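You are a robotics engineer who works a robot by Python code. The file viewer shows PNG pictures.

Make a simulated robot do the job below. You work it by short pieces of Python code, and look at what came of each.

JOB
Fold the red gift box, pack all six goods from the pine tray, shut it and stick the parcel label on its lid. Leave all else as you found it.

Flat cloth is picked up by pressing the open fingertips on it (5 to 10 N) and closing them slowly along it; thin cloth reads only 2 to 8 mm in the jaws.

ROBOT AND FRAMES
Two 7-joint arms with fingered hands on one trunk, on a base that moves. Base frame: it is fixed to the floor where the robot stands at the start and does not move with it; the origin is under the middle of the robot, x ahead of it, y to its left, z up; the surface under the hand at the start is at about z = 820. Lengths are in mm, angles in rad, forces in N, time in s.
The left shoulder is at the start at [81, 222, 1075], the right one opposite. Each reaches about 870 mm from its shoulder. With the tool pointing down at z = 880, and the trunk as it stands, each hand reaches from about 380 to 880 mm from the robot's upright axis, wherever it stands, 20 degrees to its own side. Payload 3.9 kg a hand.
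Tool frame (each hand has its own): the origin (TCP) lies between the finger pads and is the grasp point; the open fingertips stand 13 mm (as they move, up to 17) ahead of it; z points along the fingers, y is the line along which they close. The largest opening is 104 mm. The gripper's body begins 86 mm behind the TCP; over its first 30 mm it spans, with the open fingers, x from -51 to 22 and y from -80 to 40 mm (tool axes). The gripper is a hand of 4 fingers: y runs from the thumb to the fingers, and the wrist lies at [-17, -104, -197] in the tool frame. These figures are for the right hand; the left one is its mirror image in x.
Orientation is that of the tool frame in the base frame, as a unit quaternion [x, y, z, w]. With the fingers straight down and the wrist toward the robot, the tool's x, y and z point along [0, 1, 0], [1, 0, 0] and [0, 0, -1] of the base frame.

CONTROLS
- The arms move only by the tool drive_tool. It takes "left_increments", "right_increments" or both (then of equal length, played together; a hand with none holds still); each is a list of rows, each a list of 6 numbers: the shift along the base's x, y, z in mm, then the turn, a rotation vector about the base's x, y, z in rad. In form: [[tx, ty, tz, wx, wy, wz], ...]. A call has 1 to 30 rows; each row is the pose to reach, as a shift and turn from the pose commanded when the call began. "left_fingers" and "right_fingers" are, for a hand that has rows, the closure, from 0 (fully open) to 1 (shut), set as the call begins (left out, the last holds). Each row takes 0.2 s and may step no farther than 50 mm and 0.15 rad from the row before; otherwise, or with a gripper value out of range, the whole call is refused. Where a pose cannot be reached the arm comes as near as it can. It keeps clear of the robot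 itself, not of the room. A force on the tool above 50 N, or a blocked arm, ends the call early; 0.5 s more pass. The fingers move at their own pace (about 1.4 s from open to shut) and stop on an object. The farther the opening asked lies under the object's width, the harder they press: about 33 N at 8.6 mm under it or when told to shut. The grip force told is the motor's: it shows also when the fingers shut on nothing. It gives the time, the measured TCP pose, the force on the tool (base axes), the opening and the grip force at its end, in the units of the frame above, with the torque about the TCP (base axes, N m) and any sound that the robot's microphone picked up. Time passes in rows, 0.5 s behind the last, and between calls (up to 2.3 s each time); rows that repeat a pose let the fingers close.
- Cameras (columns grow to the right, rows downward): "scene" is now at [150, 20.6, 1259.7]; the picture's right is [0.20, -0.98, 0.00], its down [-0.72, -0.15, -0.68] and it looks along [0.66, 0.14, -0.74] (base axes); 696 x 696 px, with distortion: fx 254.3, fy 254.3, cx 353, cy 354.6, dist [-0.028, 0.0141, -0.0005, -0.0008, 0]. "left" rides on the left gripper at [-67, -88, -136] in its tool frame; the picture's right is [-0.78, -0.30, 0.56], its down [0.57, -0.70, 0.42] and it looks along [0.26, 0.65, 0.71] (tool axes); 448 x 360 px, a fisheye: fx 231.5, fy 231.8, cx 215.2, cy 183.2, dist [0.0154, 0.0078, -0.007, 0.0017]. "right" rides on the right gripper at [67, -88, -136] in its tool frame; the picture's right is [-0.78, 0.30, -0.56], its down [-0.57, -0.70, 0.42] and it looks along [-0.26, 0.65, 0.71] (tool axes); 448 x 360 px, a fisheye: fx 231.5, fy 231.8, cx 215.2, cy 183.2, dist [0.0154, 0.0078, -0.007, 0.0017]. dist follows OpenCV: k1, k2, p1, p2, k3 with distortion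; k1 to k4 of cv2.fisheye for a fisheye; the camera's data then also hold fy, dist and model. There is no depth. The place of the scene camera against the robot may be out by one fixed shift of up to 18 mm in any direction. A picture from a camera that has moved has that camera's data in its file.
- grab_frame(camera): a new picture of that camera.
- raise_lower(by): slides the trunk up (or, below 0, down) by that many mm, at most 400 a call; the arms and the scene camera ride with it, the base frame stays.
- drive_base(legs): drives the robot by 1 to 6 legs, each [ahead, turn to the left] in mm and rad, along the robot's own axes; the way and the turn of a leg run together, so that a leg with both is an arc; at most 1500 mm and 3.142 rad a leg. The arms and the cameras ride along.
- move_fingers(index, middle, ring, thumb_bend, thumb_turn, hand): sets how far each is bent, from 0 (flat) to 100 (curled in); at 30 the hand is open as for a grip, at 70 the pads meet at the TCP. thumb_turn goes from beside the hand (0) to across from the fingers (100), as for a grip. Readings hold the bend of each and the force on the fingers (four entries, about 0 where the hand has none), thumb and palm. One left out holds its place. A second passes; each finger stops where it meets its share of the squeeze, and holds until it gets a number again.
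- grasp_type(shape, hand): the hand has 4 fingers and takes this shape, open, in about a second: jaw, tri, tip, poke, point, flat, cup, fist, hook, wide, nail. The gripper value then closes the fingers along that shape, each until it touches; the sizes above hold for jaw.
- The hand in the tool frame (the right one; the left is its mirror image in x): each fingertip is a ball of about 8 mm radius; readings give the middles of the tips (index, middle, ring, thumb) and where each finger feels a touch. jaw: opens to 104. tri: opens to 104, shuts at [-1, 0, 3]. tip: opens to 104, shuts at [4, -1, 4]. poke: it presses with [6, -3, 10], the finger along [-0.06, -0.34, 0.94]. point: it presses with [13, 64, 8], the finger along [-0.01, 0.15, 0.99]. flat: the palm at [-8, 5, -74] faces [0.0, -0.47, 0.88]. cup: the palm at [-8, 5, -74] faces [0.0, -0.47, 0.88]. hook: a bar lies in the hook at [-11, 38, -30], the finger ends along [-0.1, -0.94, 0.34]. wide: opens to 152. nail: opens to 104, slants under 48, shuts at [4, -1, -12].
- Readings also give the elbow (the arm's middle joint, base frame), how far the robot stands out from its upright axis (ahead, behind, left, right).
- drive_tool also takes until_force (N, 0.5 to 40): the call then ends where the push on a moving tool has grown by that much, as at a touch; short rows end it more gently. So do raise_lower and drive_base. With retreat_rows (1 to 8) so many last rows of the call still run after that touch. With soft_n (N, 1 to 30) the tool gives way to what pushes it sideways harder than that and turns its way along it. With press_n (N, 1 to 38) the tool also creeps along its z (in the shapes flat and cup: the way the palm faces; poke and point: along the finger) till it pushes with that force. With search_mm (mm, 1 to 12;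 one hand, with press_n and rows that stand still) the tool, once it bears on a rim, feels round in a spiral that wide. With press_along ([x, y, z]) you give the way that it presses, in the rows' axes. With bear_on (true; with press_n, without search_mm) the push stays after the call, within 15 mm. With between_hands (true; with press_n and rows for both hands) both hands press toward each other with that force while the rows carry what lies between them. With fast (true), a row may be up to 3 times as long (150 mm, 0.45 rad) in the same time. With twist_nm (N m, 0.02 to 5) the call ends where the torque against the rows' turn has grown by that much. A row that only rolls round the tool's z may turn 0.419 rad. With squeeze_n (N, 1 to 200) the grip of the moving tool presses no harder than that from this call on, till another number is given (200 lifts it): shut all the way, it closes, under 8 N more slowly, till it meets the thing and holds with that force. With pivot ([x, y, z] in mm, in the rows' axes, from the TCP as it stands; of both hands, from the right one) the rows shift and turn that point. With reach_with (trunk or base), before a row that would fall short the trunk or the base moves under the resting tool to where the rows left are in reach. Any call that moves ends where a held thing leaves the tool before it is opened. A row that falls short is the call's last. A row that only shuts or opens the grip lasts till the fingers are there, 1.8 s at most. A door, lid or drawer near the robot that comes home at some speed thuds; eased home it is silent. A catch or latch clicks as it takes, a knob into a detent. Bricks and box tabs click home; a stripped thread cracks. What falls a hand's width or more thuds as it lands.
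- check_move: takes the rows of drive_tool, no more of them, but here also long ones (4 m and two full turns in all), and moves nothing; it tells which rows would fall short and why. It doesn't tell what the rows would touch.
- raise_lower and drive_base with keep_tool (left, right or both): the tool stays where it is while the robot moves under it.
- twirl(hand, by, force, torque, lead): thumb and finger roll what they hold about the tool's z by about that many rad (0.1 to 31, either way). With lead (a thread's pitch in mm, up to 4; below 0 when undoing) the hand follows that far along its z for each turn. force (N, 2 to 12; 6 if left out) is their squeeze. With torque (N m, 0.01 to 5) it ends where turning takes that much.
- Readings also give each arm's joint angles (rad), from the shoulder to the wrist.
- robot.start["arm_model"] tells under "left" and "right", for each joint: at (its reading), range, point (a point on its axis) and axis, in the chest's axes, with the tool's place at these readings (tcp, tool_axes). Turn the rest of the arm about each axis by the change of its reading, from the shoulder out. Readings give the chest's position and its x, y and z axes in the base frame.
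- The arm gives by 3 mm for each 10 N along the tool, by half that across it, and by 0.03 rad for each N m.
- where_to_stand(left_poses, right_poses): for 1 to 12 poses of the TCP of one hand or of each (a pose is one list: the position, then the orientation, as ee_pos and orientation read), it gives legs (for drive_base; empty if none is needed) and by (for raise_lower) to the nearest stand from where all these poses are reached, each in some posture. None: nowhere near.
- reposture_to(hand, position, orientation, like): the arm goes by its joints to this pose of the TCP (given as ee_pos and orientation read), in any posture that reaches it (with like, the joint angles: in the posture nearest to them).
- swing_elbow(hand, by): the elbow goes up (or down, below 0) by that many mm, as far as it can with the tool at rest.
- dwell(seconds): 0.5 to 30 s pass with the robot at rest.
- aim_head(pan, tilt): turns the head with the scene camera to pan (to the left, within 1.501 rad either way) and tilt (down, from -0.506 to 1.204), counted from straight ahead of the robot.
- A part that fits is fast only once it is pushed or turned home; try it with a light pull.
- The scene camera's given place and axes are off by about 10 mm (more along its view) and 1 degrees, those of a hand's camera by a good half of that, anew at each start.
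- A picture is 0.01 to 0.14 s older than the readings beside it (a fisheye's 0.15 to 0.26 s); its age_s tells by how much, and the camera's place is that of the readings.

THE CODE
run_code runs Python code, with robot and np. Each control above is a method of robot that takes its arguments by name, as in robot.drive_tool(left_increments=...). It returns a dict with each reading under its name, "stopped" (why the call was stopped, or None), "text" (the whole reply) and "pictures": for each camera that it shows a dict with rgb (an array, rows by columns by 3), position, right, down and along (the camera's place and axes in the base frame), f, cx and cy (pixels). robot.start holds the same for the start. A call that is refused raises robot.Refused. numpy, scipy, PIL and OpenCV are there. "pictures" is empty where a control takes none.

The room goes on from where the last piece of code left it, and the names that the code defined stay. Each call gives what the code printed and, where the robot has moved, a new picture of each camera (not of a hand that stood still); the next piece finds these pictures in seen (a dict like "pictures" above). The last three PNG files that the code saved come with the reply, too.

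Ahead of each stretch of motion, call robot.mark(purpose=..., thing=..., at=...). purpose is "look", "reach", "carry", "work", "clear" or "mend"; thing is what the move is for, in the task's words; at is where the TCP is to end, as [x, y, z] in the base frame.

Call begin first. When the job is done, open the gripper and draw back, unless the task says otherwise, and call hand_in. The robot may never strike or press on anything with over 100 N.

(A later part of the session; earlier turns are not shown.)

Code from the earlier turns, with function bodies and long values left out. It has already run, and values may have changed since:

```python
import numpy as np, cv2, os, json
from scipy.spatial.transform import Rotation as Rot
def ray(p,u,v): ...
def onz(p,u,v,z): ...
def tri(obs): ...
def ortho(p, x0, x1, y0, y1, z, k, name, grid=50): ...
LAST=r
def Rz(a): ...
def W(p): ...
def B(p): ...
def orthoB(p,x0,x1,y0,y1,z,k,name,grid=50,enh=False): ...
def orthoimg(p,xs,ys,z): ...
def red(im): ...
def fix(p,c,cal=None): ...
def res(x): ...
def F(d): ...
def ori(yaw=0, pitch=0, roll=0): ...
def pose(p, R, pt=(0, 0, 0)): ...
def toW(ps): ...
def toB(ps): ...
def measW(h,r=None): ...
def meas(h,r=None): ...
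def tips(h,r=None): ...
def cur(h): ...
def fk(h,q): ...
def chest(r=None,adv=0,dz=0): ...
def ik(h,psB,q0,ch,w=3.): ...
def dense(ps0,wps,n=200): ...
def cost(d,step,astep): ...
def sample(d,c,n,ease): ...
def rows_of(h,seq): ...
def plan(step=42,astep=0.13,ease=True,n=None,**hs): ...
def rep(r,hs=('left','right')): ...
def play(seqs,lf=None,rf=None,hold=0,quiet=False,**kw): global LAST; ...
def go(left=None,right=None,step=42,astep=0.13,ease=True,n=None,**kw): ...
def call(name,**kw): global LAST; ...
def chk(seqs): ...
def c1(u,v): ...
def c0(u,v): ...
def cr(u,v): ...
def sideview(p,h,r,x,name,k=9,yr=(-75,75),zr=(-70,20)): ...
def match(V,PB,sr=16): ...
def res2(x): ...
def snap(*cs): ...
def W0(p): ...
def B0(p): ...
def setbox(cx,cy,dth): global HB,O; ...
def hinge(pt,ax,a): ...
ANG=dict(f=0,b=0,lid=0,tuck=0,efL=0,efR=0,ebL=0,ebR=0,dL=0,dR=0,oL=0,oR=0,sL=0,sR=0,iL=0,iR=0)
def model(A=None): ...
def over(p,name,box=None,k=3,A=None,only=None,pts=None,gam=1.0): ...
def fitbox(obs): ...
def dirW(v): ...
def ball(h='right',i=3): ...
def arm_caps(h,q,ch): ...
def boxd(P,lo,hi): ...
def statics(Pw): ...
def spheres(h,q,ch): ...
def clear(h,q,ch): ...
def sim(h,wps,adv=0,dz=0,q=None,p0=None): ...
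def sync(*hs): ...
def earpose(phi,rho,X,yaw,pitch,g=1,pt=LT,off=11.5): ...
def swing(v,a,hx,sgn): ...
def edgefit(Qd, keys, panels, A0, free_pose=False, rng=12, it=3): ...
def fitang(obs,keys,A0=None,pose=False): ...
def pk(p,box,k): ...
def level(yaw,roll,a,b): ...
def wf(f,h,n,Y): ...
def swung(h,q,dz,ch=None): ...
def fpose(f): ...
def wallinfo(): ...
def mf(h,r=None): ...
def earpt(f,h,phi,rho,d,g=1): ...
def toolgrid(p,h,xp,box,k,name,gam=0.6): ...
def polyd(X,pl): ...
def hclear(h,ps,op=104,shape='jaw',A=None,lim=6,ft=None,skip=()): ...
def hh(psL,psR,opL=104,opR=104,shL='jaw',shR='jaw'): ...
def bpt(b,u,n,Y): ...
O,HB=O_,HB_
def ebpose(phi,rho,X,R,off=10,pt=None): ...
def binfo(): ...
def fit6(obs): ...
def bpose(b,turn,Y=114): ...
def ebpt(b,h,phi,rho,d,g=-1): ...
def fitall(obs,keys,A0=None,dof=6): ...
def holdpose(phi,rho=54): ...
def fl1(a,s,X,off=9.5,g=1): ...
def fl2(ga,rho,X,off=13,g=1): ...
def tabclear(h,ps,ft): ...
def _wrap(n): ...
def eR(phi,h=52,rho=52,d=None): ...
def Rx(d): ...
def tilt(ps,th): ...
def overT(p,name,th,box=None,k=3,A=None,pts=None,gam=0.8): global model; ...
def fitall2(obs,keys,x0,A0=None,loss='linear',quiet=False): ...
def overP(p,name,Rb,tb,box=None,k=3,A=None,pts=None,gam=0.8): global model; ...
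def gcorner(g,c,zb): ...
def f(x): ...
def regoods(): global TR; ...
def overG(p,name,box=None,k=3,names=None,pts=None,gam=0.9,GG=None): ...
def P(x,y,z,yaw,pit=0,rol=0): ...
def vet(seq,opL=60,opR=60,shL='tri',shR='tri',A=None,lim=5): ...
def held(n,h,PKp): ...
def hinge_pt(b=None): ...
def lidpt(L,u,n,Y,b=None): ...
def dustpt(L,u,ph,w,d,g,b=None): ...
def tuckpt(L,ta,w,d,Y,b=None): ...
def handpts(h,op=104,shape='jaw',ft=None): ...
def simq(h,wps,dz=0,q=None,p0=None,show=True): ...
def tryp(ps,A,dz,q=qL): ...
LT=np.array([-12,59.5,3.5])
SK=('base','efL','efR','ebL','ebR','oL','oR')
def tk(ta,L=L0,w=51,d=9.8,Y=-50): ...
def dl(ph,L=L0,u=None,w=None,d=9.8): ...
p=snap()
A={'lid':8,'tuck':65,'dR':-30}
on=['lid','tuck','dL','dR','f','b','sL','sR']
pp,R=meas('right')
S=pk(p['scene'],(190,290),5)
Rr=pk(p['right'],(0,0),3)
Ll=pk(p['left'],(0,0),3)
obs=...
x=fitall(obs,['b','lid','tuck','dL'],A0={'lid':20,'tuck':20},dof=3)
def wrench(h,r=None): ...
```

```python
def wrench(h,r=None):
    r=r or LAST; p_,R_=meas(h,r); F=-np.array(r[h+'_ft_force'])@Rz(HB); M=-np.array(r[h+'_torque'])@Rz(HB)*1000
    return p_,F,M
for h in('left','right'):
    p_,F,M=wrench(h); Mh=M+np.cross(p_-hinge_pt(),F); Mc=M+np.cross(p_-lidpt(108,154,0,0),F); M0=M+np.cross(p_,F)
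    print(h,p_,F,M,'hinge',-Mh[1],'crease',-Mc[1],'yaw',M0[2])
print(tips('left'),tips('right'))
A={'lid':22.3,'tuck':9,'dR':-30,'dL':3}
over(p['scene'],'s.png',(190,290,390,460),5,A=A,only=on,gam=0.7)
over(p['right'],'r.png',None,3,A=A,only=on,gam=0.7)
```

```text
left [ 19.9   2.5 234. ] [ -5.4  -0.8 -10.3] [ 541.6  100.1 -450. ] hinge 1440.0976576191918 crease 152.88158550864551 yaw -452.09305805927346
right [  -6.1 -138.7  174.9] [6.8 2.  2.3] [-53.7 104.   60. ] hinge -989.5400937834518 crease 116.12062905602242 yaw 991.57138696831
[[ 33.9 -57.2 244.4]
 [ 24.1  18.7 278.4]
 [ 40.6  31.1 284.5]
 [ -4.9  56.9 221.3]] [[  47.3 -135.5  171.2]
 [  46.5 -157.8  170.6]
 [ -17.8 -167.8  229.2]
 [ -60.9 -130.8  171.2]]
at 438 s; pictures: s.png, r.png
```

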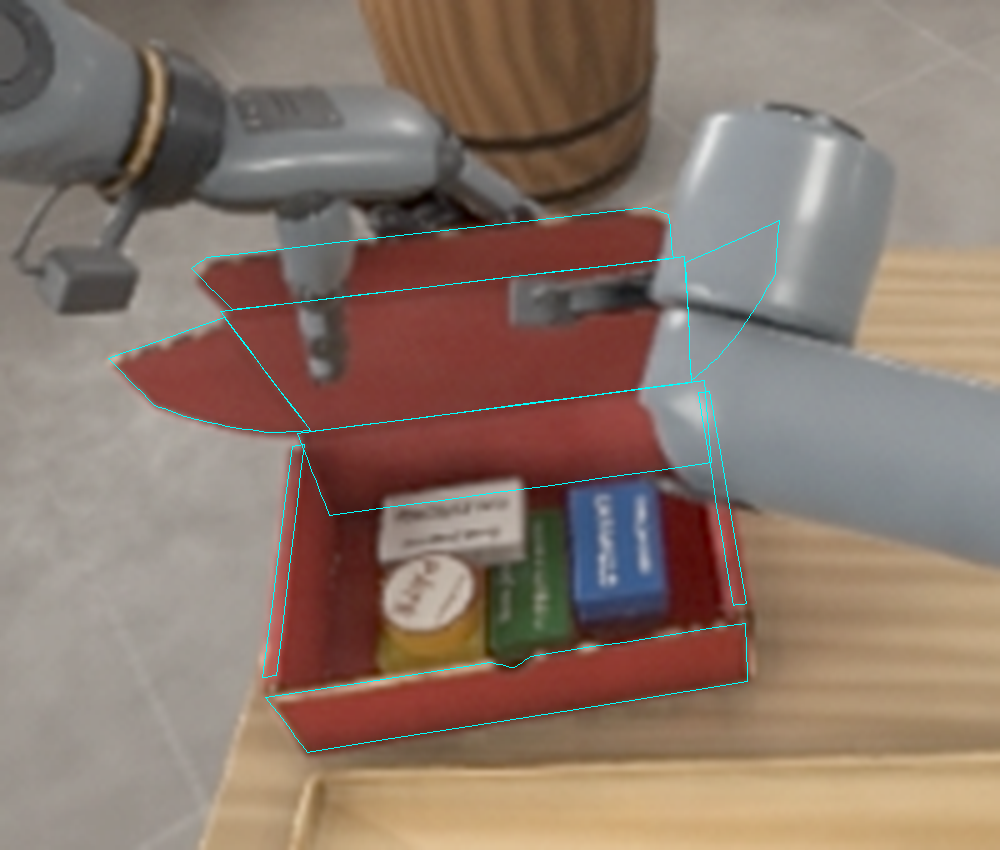

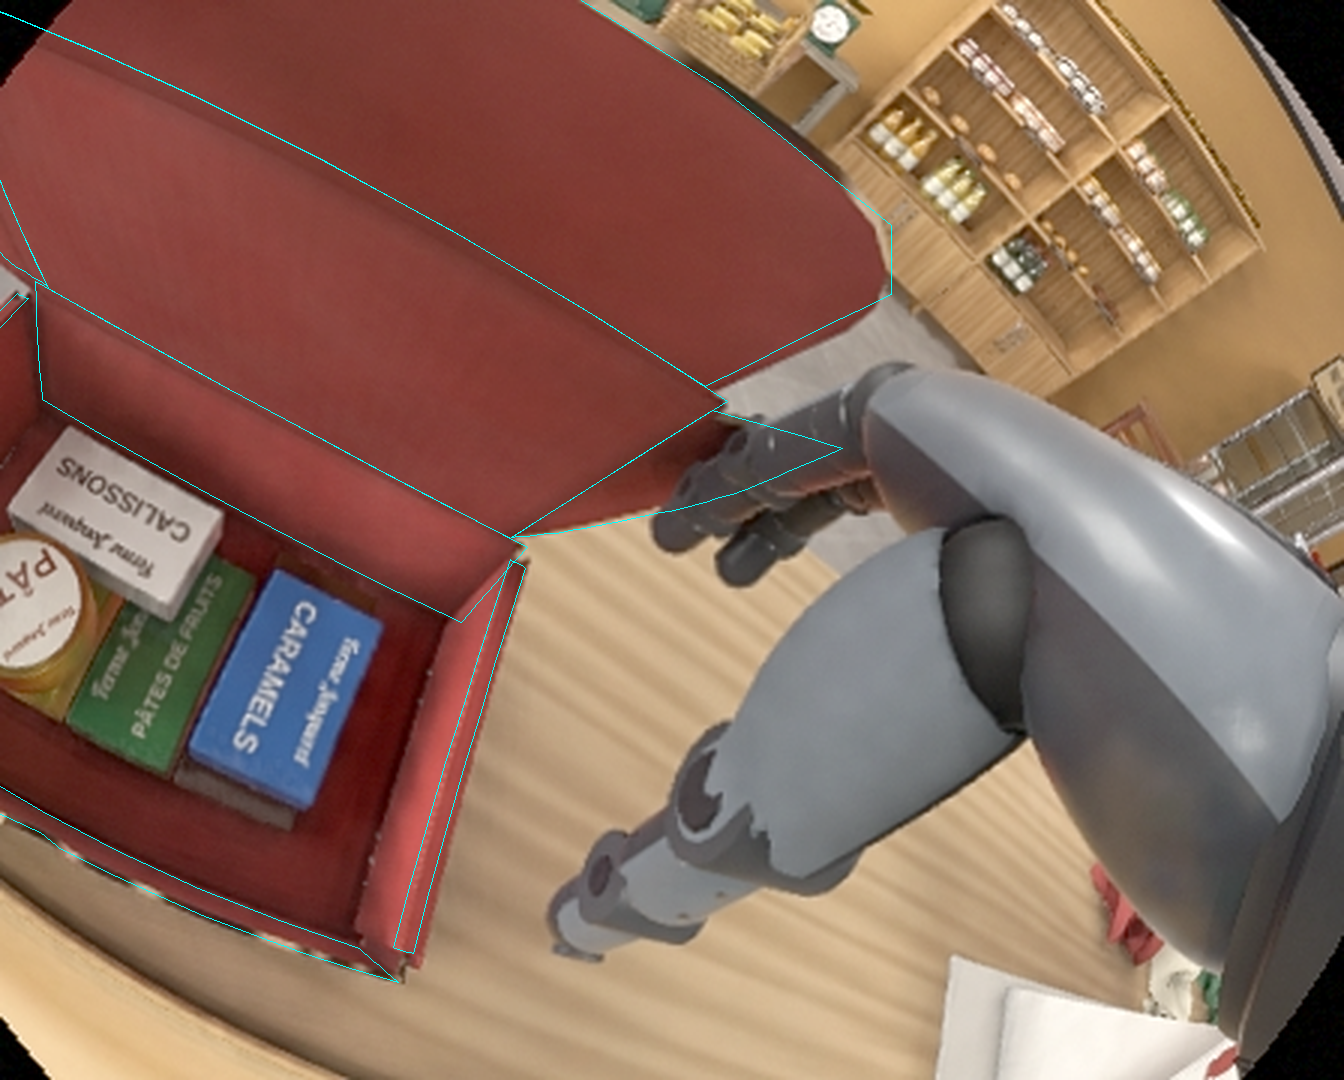

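```python
def tk2(L,ta,w,Y=-86,pit=0,d=9.8,yaw=-63): return pose(tuckpt(L,ta,w,d,Y),ori(yaw,pit,0),LT)
st=[(104,6,36,-64,3),(102,6,57,-82,-4),(105,14,58,-86,-4),(107,30,58,-86,-2),(107,50,57,-86,1),(106,70,56,-86,5),(104,88,54,-86,9),(102,102,52,-86,12)]
for s in st:
    ps=tk2(*s); A={'lid':s[0]-85.5,'tuck':s[1],'dR':-25}
    print(s,(ps[0]+ps[1]@LT).round(),hclear('left',ps,104,'tip',A=A,lim=8,skip=SK),hh(ps,meas('right'),104,92,'tip','tri'),hclear('right',meas('right'),92,'tri',A=A,lim=8,skip=SK+('dR',)))
q=simq('left',[tk2(*s) for s in st])
```

```text
(104, 6, 36, -64, 3) [ 45. -64. 262.] {'idx1-tuck': 8, 'idx2-tuck': 6, 'idx3-tuck': 3, 'idxT-tuck': 0} (53, 'idxT', 'palm') {}
(102, 6, 57, -82, -4) [ 45. -82. 284.] {'idx2-tuck': 7, 'idx3-tuck': 3, 'idxT-tuck': 0} (44, 'idxT', 'palm') {}
(105, 14, 58, -86, -4) [ 26. -86. 280.] {'idx3-tuck': 5, 'idxT-tuck': 0} (31, 'idxT', 'palm') {}
(107, 30, 58, -86, -2) [  5. -86. 270.] {'idx3-tuck': 6, 'idxT-tuck': 0} (23, 'idx2', 'palm') {}
(107, 50, 57, -86, 1) [ -8. -86. 254.] {'idx3-tuck': 7, 'idxT-tuck': 0} (19, 'idx2', 'palm') {}
(106, 70, 56, -86, 5) [-12. -86. 237.] {'idx3-tuck': 8, 'idxT-tuck': 0} (24, 'idx2', 'palm') {}
(104, 88, 54, -86, 9) [ -6. -86. 224.] {'idx3-tuck': 8, 'idxT-tuck': 0} (29, 'idx2', 'palm') {}
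(102, 102, 52, -86, 12) [  2. -86. 214.] {'idx3-tuck': 7, 'idxT-tuck': 0} (33, 'idx2', 'palm') {}
left [ 29.  -5. 263.] err 0.0/0.0 q [0.73, 0.95, -0.54, 1.46, -1.65, 1.12, 2.59] elb [-266.  320.  390.] {}
left [ 29. -24. 291.] err 0.0/0.0 q [0.91, 0.91, -0.61, 1.4, -1.7, 1.27, 2.7] elb [-238.  294.  415.] {}
left [ 10. -28. 288.] err 0.0/0.0 q [0.87, 0.93, -0.61, 1.48, -1.71, 1.26, 2.75] elb [-245.  303.  412.] {}
left [-11. -28. 275.] err 0.0/0.0 q [0.79, 0.97, -0.59, 1.59, -1.72, 1.2, 2.78] elb [-260.  319.  403.] {}
left [-24. -27. 257.] err 0.0/0.0 q [0.69, 1.0, -0.57, 1.66, -1.72, 1.12, 2.78] elb [-277.  333.  391.] {}
left [-28. -27. 236.] err 0.0/0.0 q [0.59, 1.0, -0.55, 1.69, -1.71, 1.01, 2.73] elb [-294.  341.  376.] {}
left [-23. -28. 218.] err 0.0/0.0 q [0.52, 0.98, -0.53, 1.67, -1.69, 0.92, 2.64] elb [-306.  343.  361.] {}
left [-14. -28. 205.] err 0.0/0.0 q [0.48, 0.94, -0.51, 1.63, -1.66, 0.86, 2.55] elb [-313.  340.  349.] {}
at 438 s; pictures: none, as the robot has not moved
```

```python
def moments(L):
    tot=np.zeros(3)
    for h in('left','right'):
        p_,F,M=wrench(h); Mh=M+np.cross(p_-hinge_pt(),F); Mc=M+np.cross(p_-lidpt(L,154,0,0),F); M0=M+np.cross(p_,F)
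        print(h,'F on card',F,'hinge %.0f crease %.0f yaw %.0f'%(-Mh[1],-Mc[1],M0[2]))
st=[(104,6,36,-63,3),(102,6,57,-78,-4),(105,14,58,-82,-4),(107,30,58,-82,-2),(107,50,57,-82,1)]
robot.mark(purpose='mend',thing='tuck flap of the lid',at=[float(v) for v in W(tk2(*st[1])[0])])
r=go(left=[tk2(*s) for s in st[:2]],step=16); moments(102); print(tips('left')[0])
robot.mark(purpose='work',thing='tuck flap of the lid',at=[float(v) for v in W(tk2(*st[-1])[0])])
r=go(left=[tk2(*s) for s in st[2:]],step=13); moments(107); print(tips('left')[0])
p=snap()
A={'lid':21,'tuck':48,'dR':-25,'dL':0}
over(p['scene'],'s.png',(190,290,390,460),5,A=A,only=on,gam=0.7)
over(p['right'],'r.png',None,3,A=A,only=on,gam=0.7)
over(p['left'],'l.png',None,3,A=A,only=on,gam=0.7)
```

```text
left_touch [[-17.5, 47.2, 7.5], None, None, None]
   left joints allow a turn about the tool's z of [1.571, -0.175]
t=440.1 left: tcp [ 27.3 -19.6 290.3] dev [-2.1  0.3 -1. ] F [ 0.5 -0.2 -0.5] w 96.1 ff [0.9, 0.0, 0.0, 0.0, 0.0, 0.0] elb [-236.7  299.   412.3]
left F on card [-0.5  0.2  0.5] hinge 73 crease 8 yaw -54
right F on card [ 0.3  0.2 -0.5] hinge 41 crease 66 yaw 47
[ 39.4 -67.9 282.5]
   left_touch [[-16.1, 53.4, 10.3], None, None, None]
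   right_touch [[19.3, 53.3, -25.2], None, None, None]
   left joints allow a turn about the tool's z of [3.84, -0.175]
t=442.1 left: tcp [-24.4 -21.6 257.6] dev [-0.2  1.9  0.8] F [1.9 2.6 3.4] w 98.1 ff [3.8, 0.0, 0.0, 0.1, 0.2, 0.0] elb [-276.4  336.1  388.9]
left F on card [-1.9 -2.6 -3.4] hinge 667 crease 236 yaw -138
right F on card [3.7 1.4 0.3] hinge -406 crease 146 yaw 593
[-12.  -72.6 253.7]
at 442 s; pictures: scene, left, s.png, r.png, l.png
```

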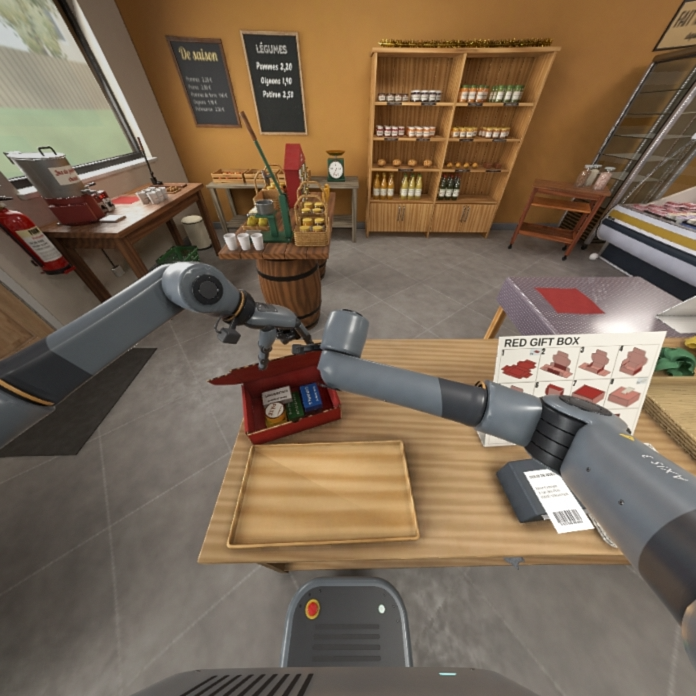

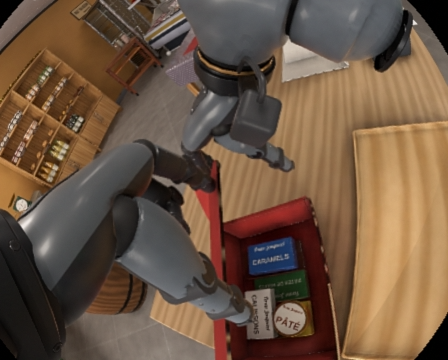

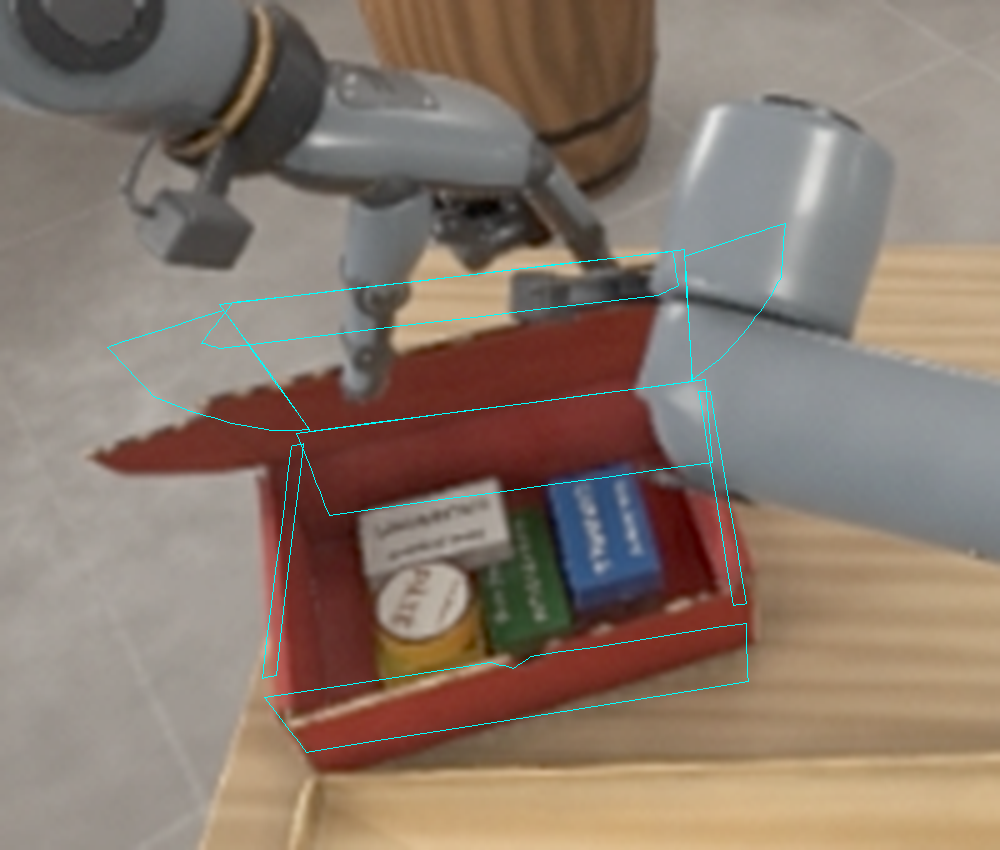

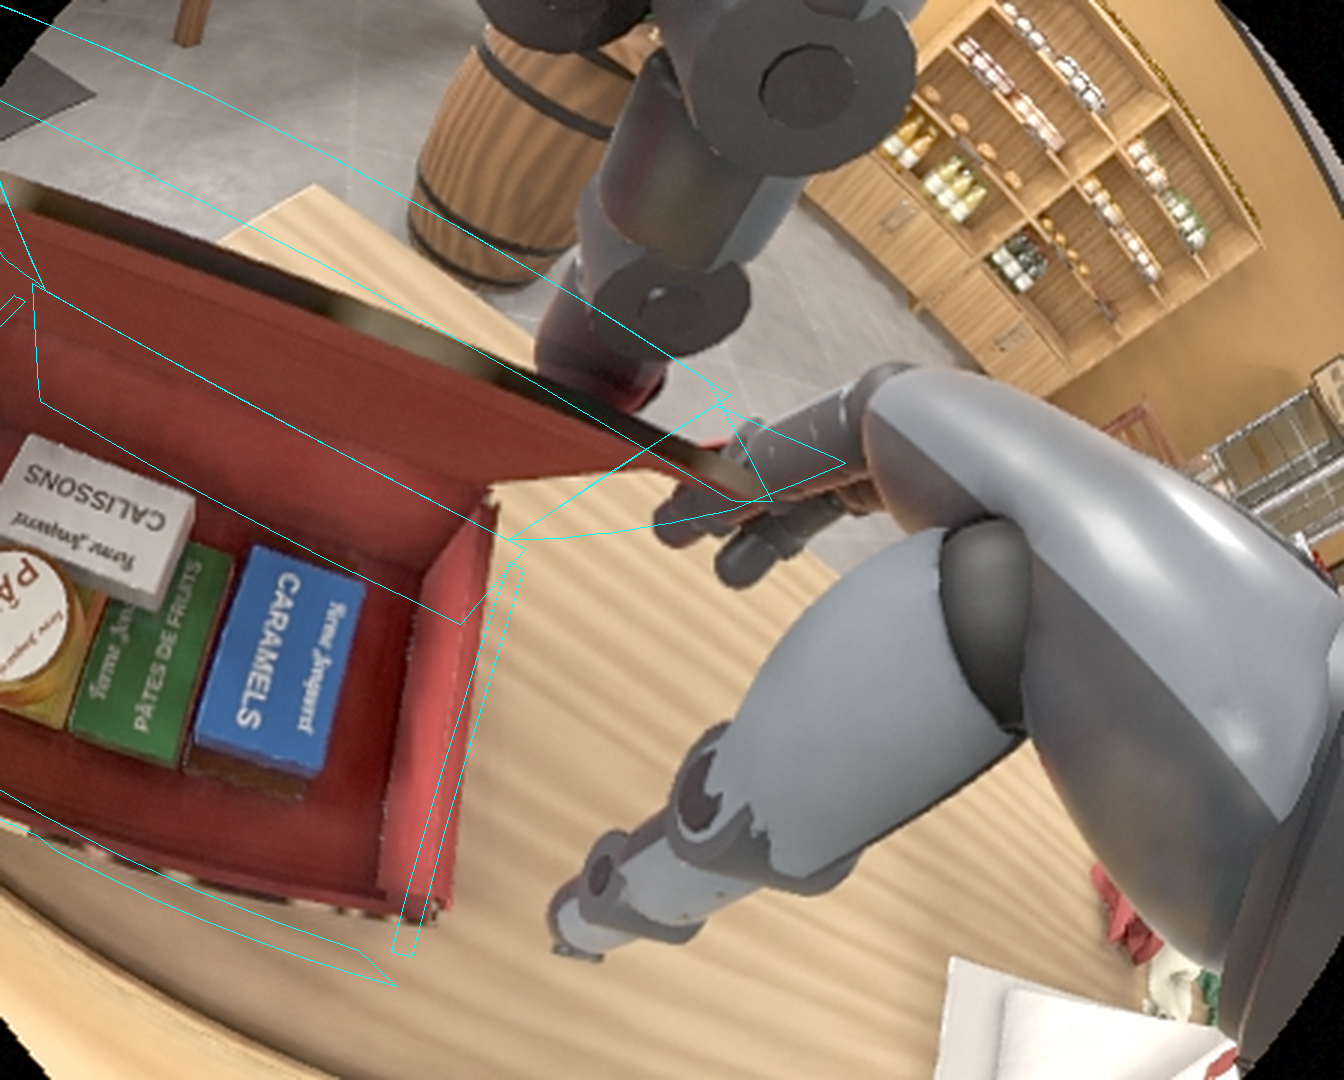

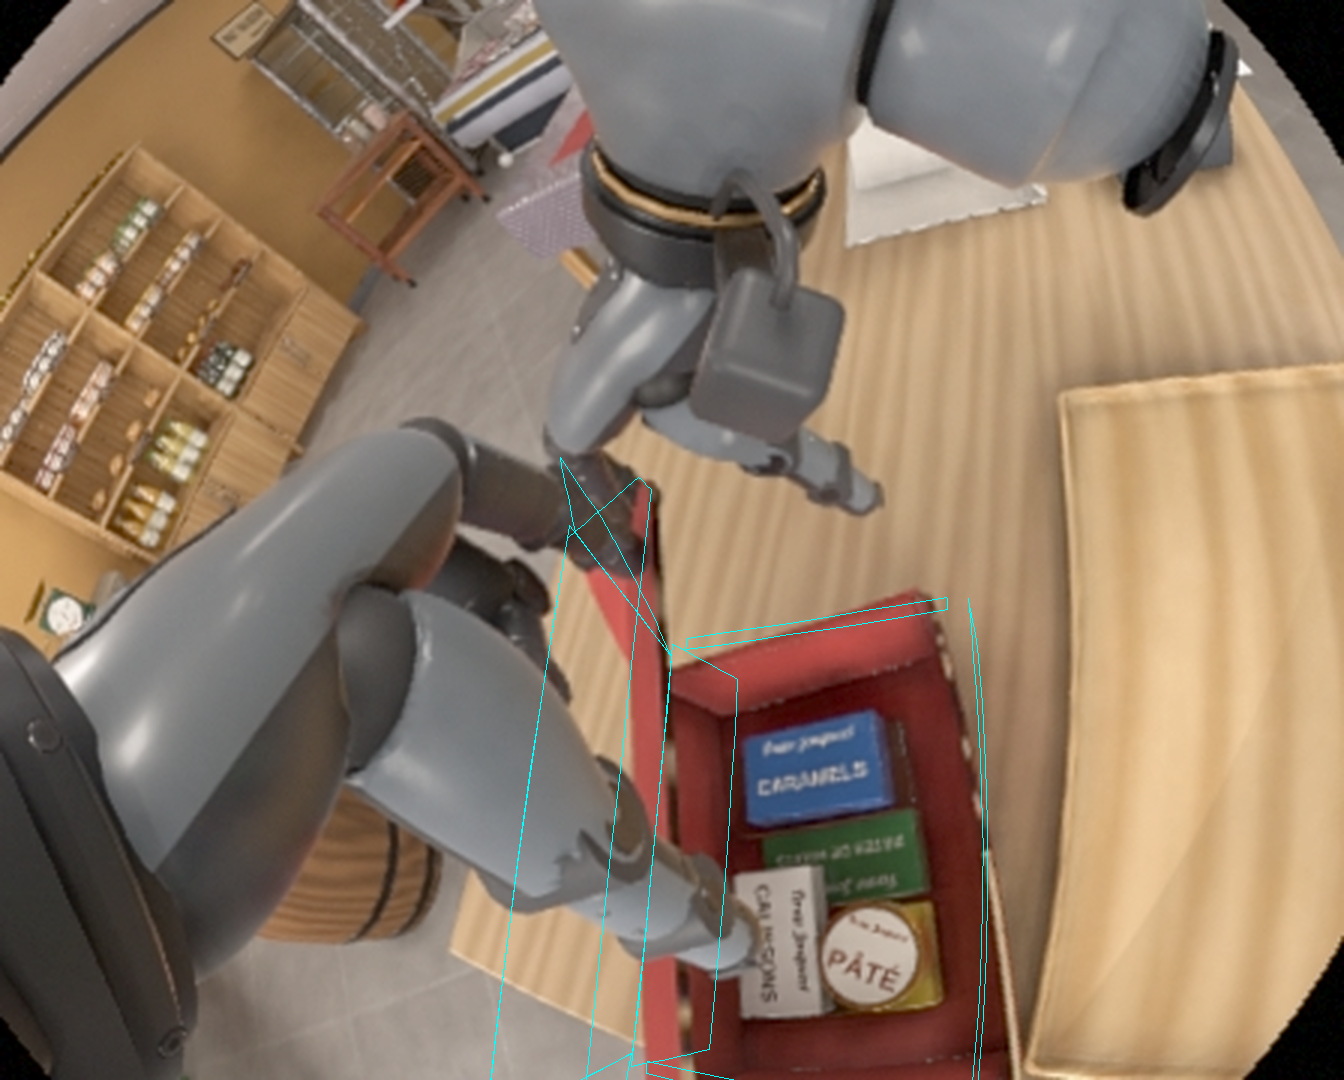

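```python
S=pk(p['scene'],(190,290),5); Rr=pk(p['right'],(0,0),3); Ll=pk(p['left'],(0,0),3)
obs=[S(752,585)+('f',1),S(290,725)+('f',5),S(755,640)+('f',0),S(325,772)+('f',6),S(265,468)+('lid',3),S(92,457)+('dL',5),
     Rr(492,485)+('lid',0),Rr(760,498)+('tuck',2),Rr(438,922)+('f',1),
     Ll(672,680)+('lid',0),Ll(935,598)+('f',1),Ll(652,485)+('tuck',2)]
x=fitall(obs,['b','lid','tuck'],A0={'lid':33,'tuck':20},dof=3)
```

```text
pose [3.9 4.2 8.8] {'b': 86.6, 'lid': 36.4, 'tuck': 5.2} 
res [[0.3, -0.4], [-1.3, -1.2], [-0.3, 0.7], [-0.5, 0.2], [3.1, -2.5], [-1.2, -0.1], [-3.1, 0.2], [0.6, 0.6], [-0.6, 0.8], [-9.9, 3.1], [-4.3, -1.9], [-0.3, -2.6]]
at 442 s; pictures: none, as the robot has not moved
```

```python
setbox(x[0],x[1],x[2]); regoods(); ANG['b']=86; L0=86
def lidR(L,al,sg=1):
    # right hand: y = outward normal of the lid, z points al degrees from 'down the lid' toward +Y
    t=np.radians(L); eu=np.array([np.cos(t),0,np.sin(t)]); y=np.array([np.sin(t),0,-np.cos(t)]); a=np.radians(al)
    z=-eu*np.cos(a)+sg*np.array([0,1,0])*np.sin(a); return np.stack([np.cross(y,z),y,z],1)
def lp(L,u=130,Y=-94,al=55,back=0,n=0):
    R=lidR(L,al); return (lidpt(L,u,n,Y)-back*R[:,2],R)
print(np.round(lidR(90,55)-ori(0,0,55),3).max())
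for L in (122,112,105):
  for al in (45,55,65):
    for dR in (0,-30):
        print(L,al,dR,hclear('right',lp(L,al=al),3,'jaw',A={'lid':L-86,'tuck':5,'dR':dR},lim=4,skip=SK+('lid',)),hclear('right',lp(L,al=al),3,'jaw',A={'lid':L-86,'tuck':70,'dR':dR},lim=6,skip=SK+('lid','dR')))
print(meas('right')[0],meas('left')[0],tips('left')[0],tips('right'))
q=simq('right',[lp(118,back=70),lp(118),lp(105),lp(92)])
```

```text
box now [-57.5 196.7   0. ] 21.92410313867664
-0.0
122 45 0 {'ringT-dR': 0} {'th2-tuck': 4}
122 45 -30 {'ring3-dR': 2, 'ringT-dR': -2} {'th2-tuck': 4}
122 55 0 {'ringT-dR': 0} {}
122 55 -30 {'ring1-dR': -1, 'ringT-dR': 0} {}
122 65 0 {'ringT-dR': 2, 'palm-dR': 2} {}
122 65 -30 {'ring1-dR': -4, 'ringT-dR': 2, 'palm-dR': -2} {}
112 45 0 {'ringT-dR': 0} {'th2-tuck': 4}
112 45 -30 {'ring3-dR': 2, 'ringT-dR': -2} {'th2-tuck': 4}
112 55 0 {'ringT-dR': 0} {}
112 55 -30 {'ring1-dR': -1, 'ringT-dR': 0} {}
112 65 0 {'ringT-dR': 2, 'palm-dR': 2} {}
112 65 -30 {'ring1-dR': -4, 'ringT-dR': 2, 'palm-dR': -2} {}
105 45 0 {'ringT-dR': 0} {'th2-tuck': 4}
105 45 -30 {'ring3-dR': 2, 'ringT-dR': -2} {'th2-tuck': 4}
105 55 0 {'ringT-dR': 0} {}
105 55 -30 {'ring1-dR': -1, 'ringT-dR': 0} {}
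105 65 0 {'ringT-dR': 2, 'palm-dR': 2} {}
105 65 -30 {'ring1-dR': -4, 'ringT-dR': 2, 'palm-dR': -2} {}
[ -29.4 -140.4  174. ] [-32.  -21.2 257.6] [-27.5 -73.5 253.7] [[  25.6 -145.5  170.5]
 [  19.6 -167.3  169.7]
 [ -45.5 -167.3  228.3]
 [ -82.4 -124.2  170.3]]
right [   5. -151.  226.] err 0.1/0.1 q [0.97, 0.84, -1.42, 1.5, 0.82, 0.35, 1.21] elb [-444. -421.  396.] {}
right [ 24. -94. 191.] err 0.0/0.0 q [0.92, 0.64, -1.38, 1.36, 0.84, 0.3, 1.11] elb [-420. -380.  359.] {}
right [ 52. -94. 201.] err 0.1/0.1 q [1.2, 0.62, -1.66, 1.26, 0.9, 0.29, 1.47] elb [-376. -368.  419.] {}
right [ 81. -94. 206.] err 0.1/0.1 q [1.46, 0.44, -2.08, 0.99, 0.89, 0.47, 2.03] elb [-332. -317.  468.] {}
at 442 s; pictures: none, as the robot has not moved
```

```python
sync('left','right')
pr,Rr0=cur('right')
def slerpR(Ra,Rb,t): return Ra@Rot.from_rotvec(Rot.from_matrix(Ra.T@Rb).as_rotvec()*t).as_matrix()
pre=lp(117,back=72)
wR=[(pr+[-6,-18,14],slerpR(Rr0,pre[1],0.12)),(pr+[2,-30,42],slerpR(Rr0,pre[1],0.5)),pre]
wL=[pose((-14,-66,276),cur('left')[1],LT),pose((10,-35,310),ori(-72,0,0),LT)]
s=plan(left=wL,right=wR,step=30)
vet(s,104,92,'tip','tri',A={'lid':35,'tuck':5,'dR':-35},lim=6)
q=simq('left',wL); q=simq('right',wR)
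```

```text
0 left [-30. -18. 261.] {'idx3-tuck': 2, 'idxT-tuck': -2}
0 right [ -32. -150.  181.] {'idx2-dR': 5}
1 left [-27. -14. 267.] {'idxT-tuck': 3, 'thT-tuck': 3}
2 left [-24. -10. 273.] {'thT-tuck': 3}
3 left [-21.  -5. 279.] {'thT-tuck': 6}
rows 11 hand-hand (44, 'idx2', 'palm', 0)
left [-22.  -6. 278.] err 0.0/0.0 q [0.69, 1.04, -0.52, 1.65, -1.66, 1.16, 2.74] elb [-228.  378.  400.] {}
left [  3.  25. 314.] err 0.0/0.0 q [0.74, 1.08, -0.47, 1.57, -1.58, 1.24, 2.65] elb [-225.  382.  417.] {}
right [ -35. -158.  188.] err 0.0/0.0 q [0.83, 0.63, -1.07, 1.8, 0.43, -1.23, 1.25] elb [-432. -380.  345.] {}
right [ -27. -170.  216.] err 0.0/0.0 q [0.67, 0.8, -0.92, 1.86, 0.6, -0.7, 1.09] elb [-488. -416.  340.] {}
right [   7. -153.  228.] err 0.1/0.2 q [1.03, 0.86, -1.48, 1.5, 0.9, 0.36, 1.19] elb [-438. -422.  409.] {}
at 442 s; pictures: none, as the robot has not moved
```

```python
robot.mark(purpose='mend',thing='lid of the red gift box',at=[float(v) for v in W(pre[0])])
r=play(s)
r=call('grasp_type',shape='jaw',hand='right'); print(tips('right'),r['right_gripper_width'])
p=snap()
A={'lid':28,'tuck':3,'dR':-25,'dL':0}
over(p['scene'],'s.png',(190,290,390,460),5,A=A,only=on,gam=0.7)
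over(p['right'],'r.png',None,3,A=A,only=on,gam=0.7)
over(p['left'],'l.png',None,3,A=A,only=on,gam=0.7)
```

```text
left joints allow a turn about the tool's z of [5.76, -0.175]
   right joints allow a turn about the tool's z of [0.175, -1.047]
t=445.0 left: tcp [  2.2  24.4 311.6] dev [-0.8 -0.9 -1.9] F [-0.1  0.1 -0.5] w 103.9 ff [0.1, 0.0, 0.0, 0.0, 0.1, 0.0] elb [-226.2  380.   417.6]
t=445.0 right: tcp [   8.1 -153.7  230.3] dev [ 0.7 -0.7  1.9] F [-0.9 -0.6 -0.1] w 91.1 ff [0.0, 0.0, 0.0, 0.0, 0.0, 0.1] elb [-417.1 -423.   452.4]
[[  57.  -143.6  264.2]
 [  66.7 -156.2  246.7]
 [  66.9 -171.6  227.7]
 [ -45.8 -153.5  202.2]] 103.9
at 446 s; pictures: scene, right, left, s.png, r.png, l.png
```

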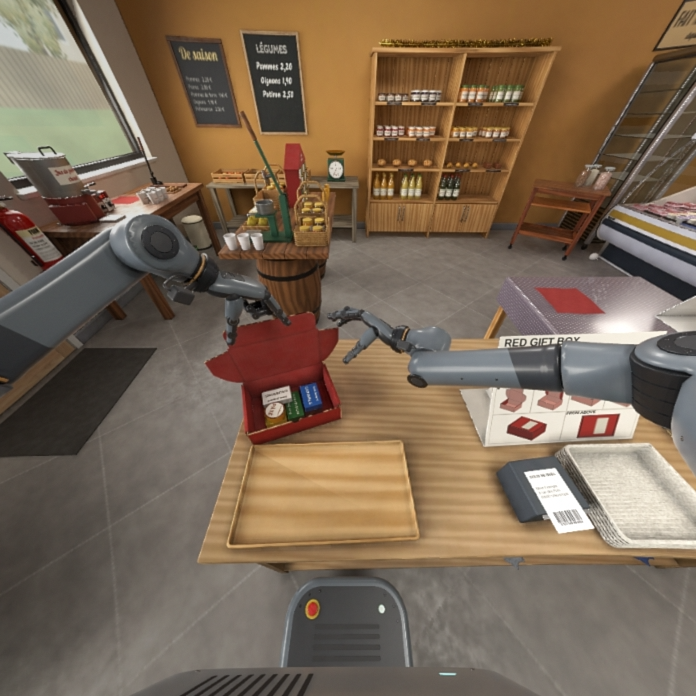

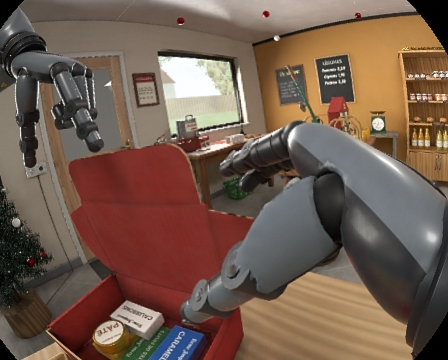

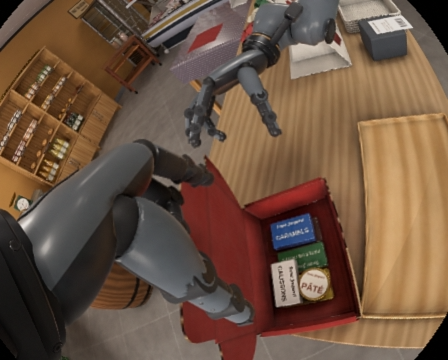

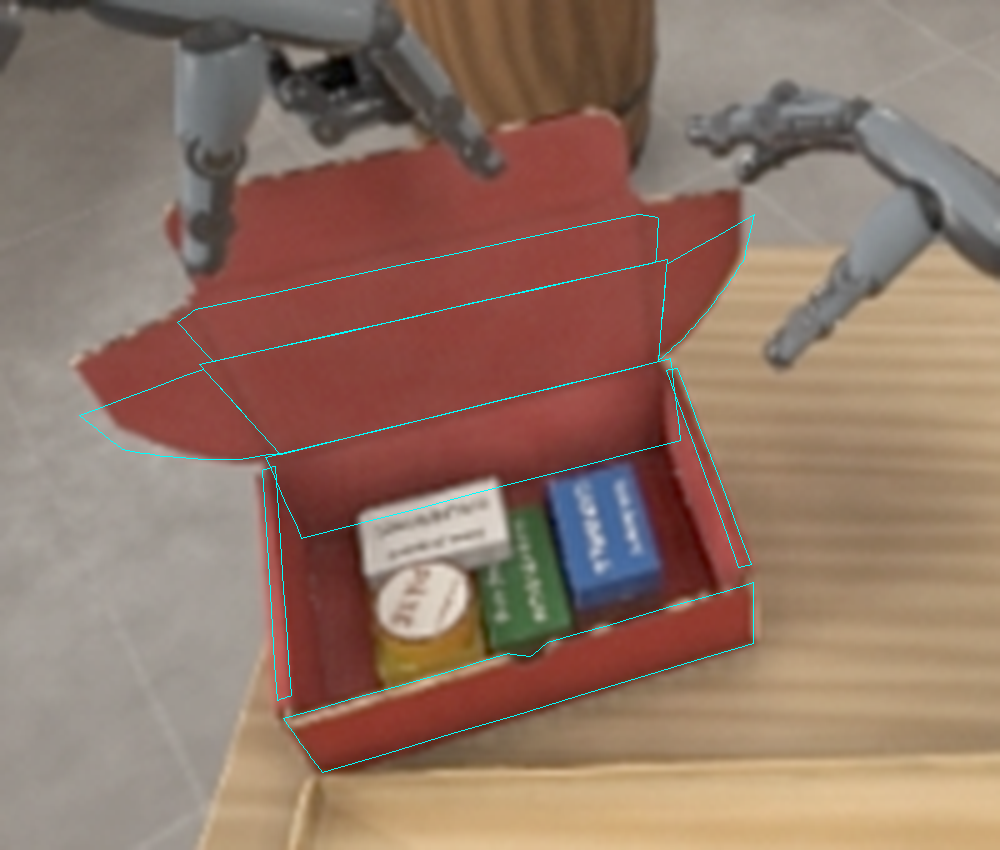

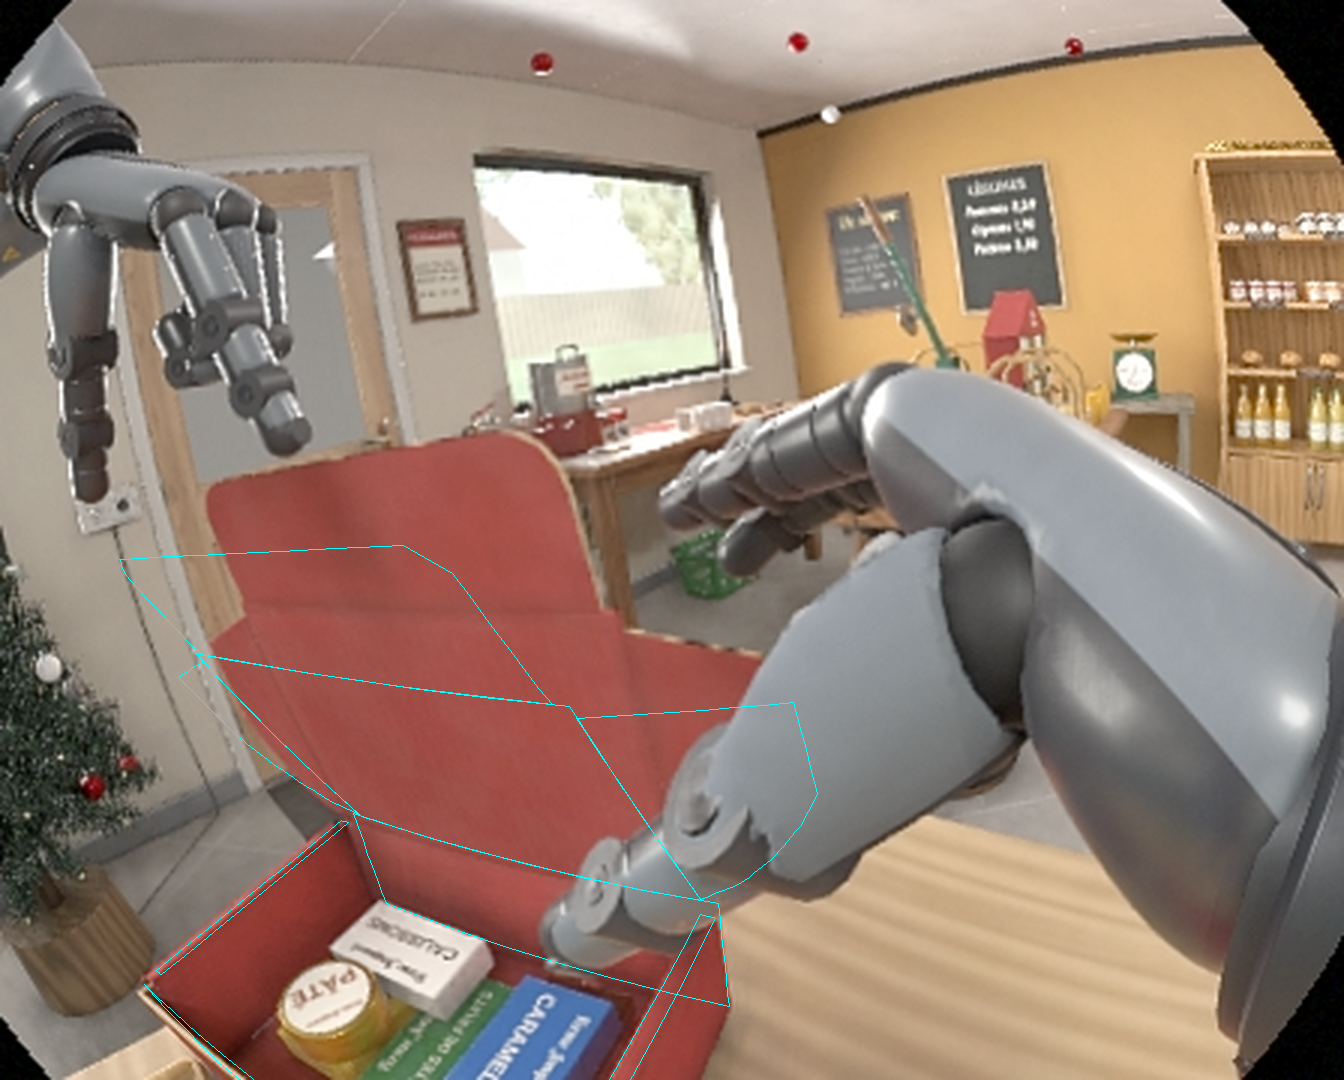

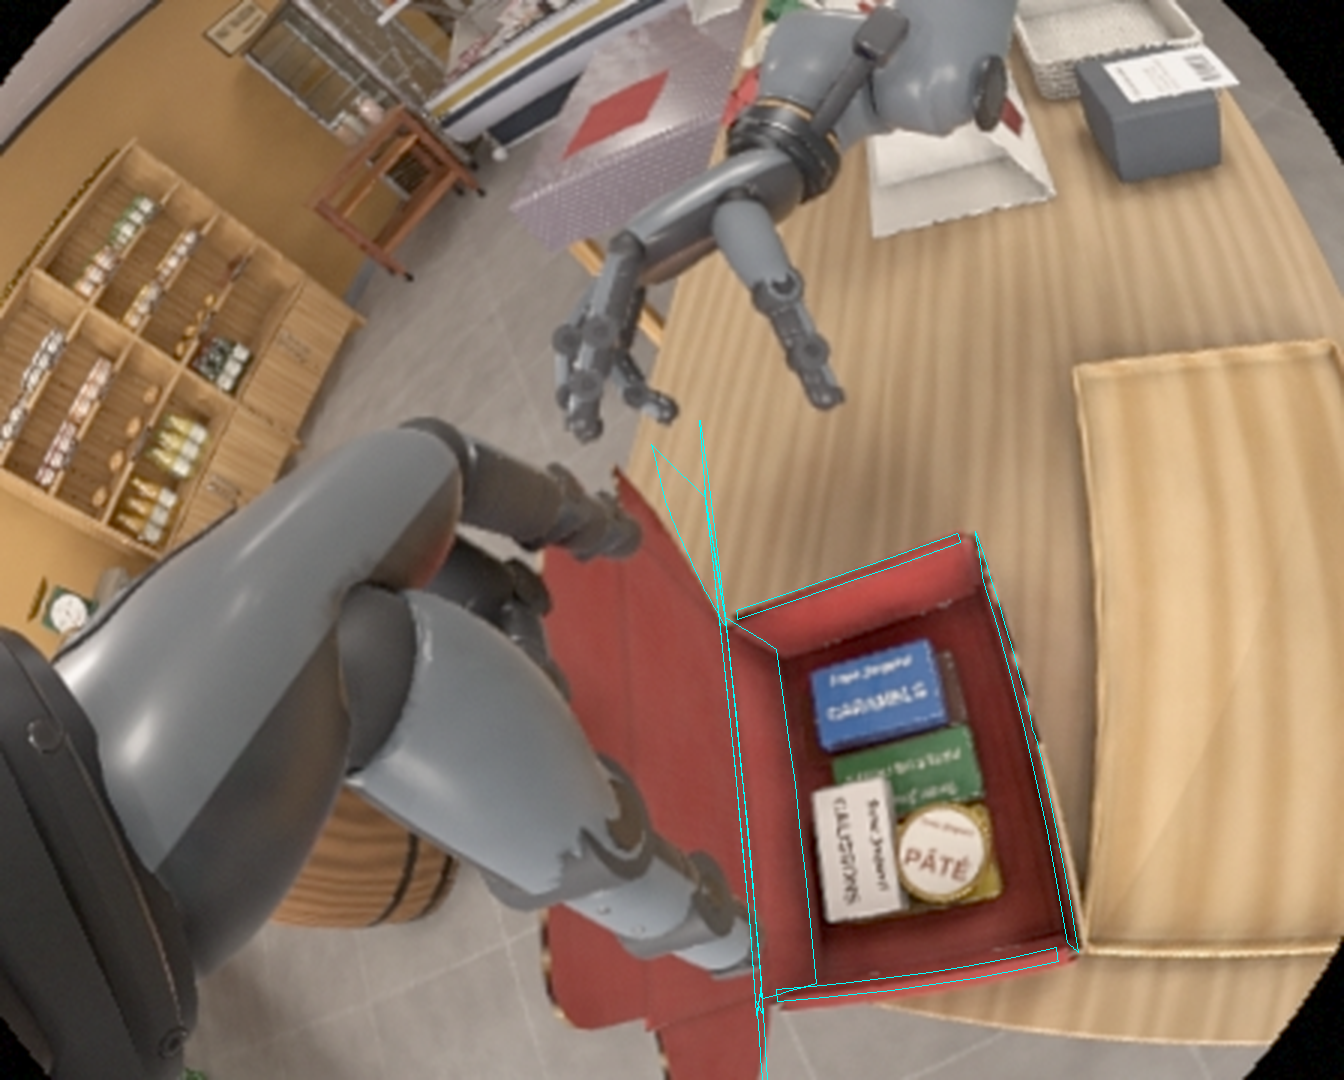

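```python
S=pk(p['scene'],(190,290),5); Rr=pk(p['right'],(0,0),3); Ll=pk(p['left'],(0,0),3)
obs=[S(755,587)+('f',1),S(286,724)+('f',5),S(757,640)+('f',0),S(324,772)+('f',6),S(73,360)+('dL',5),S(740,188)+('dR',5),S(628,197)+('dR',6),
     Rr(623,612)+('lid',1),Rr(626,630)+('dR',6),Rr(145,986)+('f',5),Rr(356,816)+('lid',3),Rr(552,455)+('tuck',1),Rr(208,490)+('tuck',4),
     Ll(725,622)+('lid',0),Ll(977,535)+('f',1),Ll(1080,952)+('f',5),Ll(646,1028)+('lid',2),Ll(617,467)+('dR',5),Ll(568,1024)+('tuck',4)]
x=fitall(obs,['b','lid','tuck','dL','dR'],A0={'lid':12,'tuck':2},dof=3)
```

```text
pose [0.  1.1 0.7] {'b': 86.9, 'lid': 10.7, 'tuck': 3.1, 'dL': 1.7, 'dR': -12.5} 
res [[-0.5, -1.3], [-0.5, -0.5], [-0.9, 0.2], [-0.4, 0.6], [-0.5, 0.0], [1.0, -0.5], [2.9, 0.5], [-0.9, 0.4], [-0.6, -0.5], [-0.7, 0.1], [0.3, 0.6], [0.8, 0.7], [-0.1, 5.3], [0.5, 3.0], [-1.2, -0.9], [0.3, -0.1], [-0.7, -0.8], [-0.7, -3.1], [-0.3, 0.2]]
at 446 s; pictures: none, as the robot has not moved
```

```python
setbox(x[0],x[1],x[2]); regoods(); ANG.update(b=86.9,lid=10.7,tuck=3,dR=-12,dL=1.5); L0=97.6
wR=[lp(102,back=70),lp(L0,back=48),lp(L0,u=131)]
s=plan(right=wR,step=26)
vet(s,104,48,'tip','jaw',lim=6); q=simq('right',wR)
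robot.mark(purpose='reach',thing='lid of the red gift box',at=[float(v) for v in W(wR[-1][0])])
r=play(s,rf=1-46/104,squeeze_n=30)
def lidco(X,L): 
    t=np.radians(L); d=np.atleast_2d(X)-hinge_pt(); return np.c_[d[:,0]*np.cos(t)+d[:,2]*np.sin(t),-d[:,0]*np.sin(t)+d[:,2]*np.cos(t),d[:,1]]
print(lidco(tips('right'),L0))
p=snap('right','scene')
over(p['right'],'r.png',None,3,only=on,gam=0.7)
```

```text
box now [-57.9 197.7   0. ] 22.57674602684184
rows 6 hand-hand (106, 'idxT', 'th1', 5)
right [  49. -151.  242.] err 0.1/0.1 q [1.49, 0.71, -2.02, 1.31, 1.1, 0.48, 1.6] elb [-371. -374.  500.] {}
right [  63. -133.  232.] err 0.0/0.0 q [1.53, 0.6, -2.1, 1.19, 1.09, 0.5, 1.76] elb [-351. -347.  499.] {}
right [ 67. -94. 206.] err 0.0/0.0 q [1.46, 0.51, -2.03, 1.15, 1.13, 0.43, 1.68] elb [-343. -330.  474.] {}
   right joints allow a turn about the tool's z of [0.698, -0.524]
t=447.6 right: tcp [ 66.7 -92.7 207.8] dev [0.  1.3 2.1] F [ 0.2  0.7 -0.3] w 42.8 ff [0.1, 0.0, 0.1, 0.1, 0.1, 0.0] elb [-345.  -332.1  474.5]
[[ 138.4  -28.3  -84.3]
 [ 121.3  -29.1  -95.1]
 [ 106.   -31.4 -110.8]
 [ 131.4   28.6  -90.9]]
at 448 s; pictures: scene, right, r.png
```

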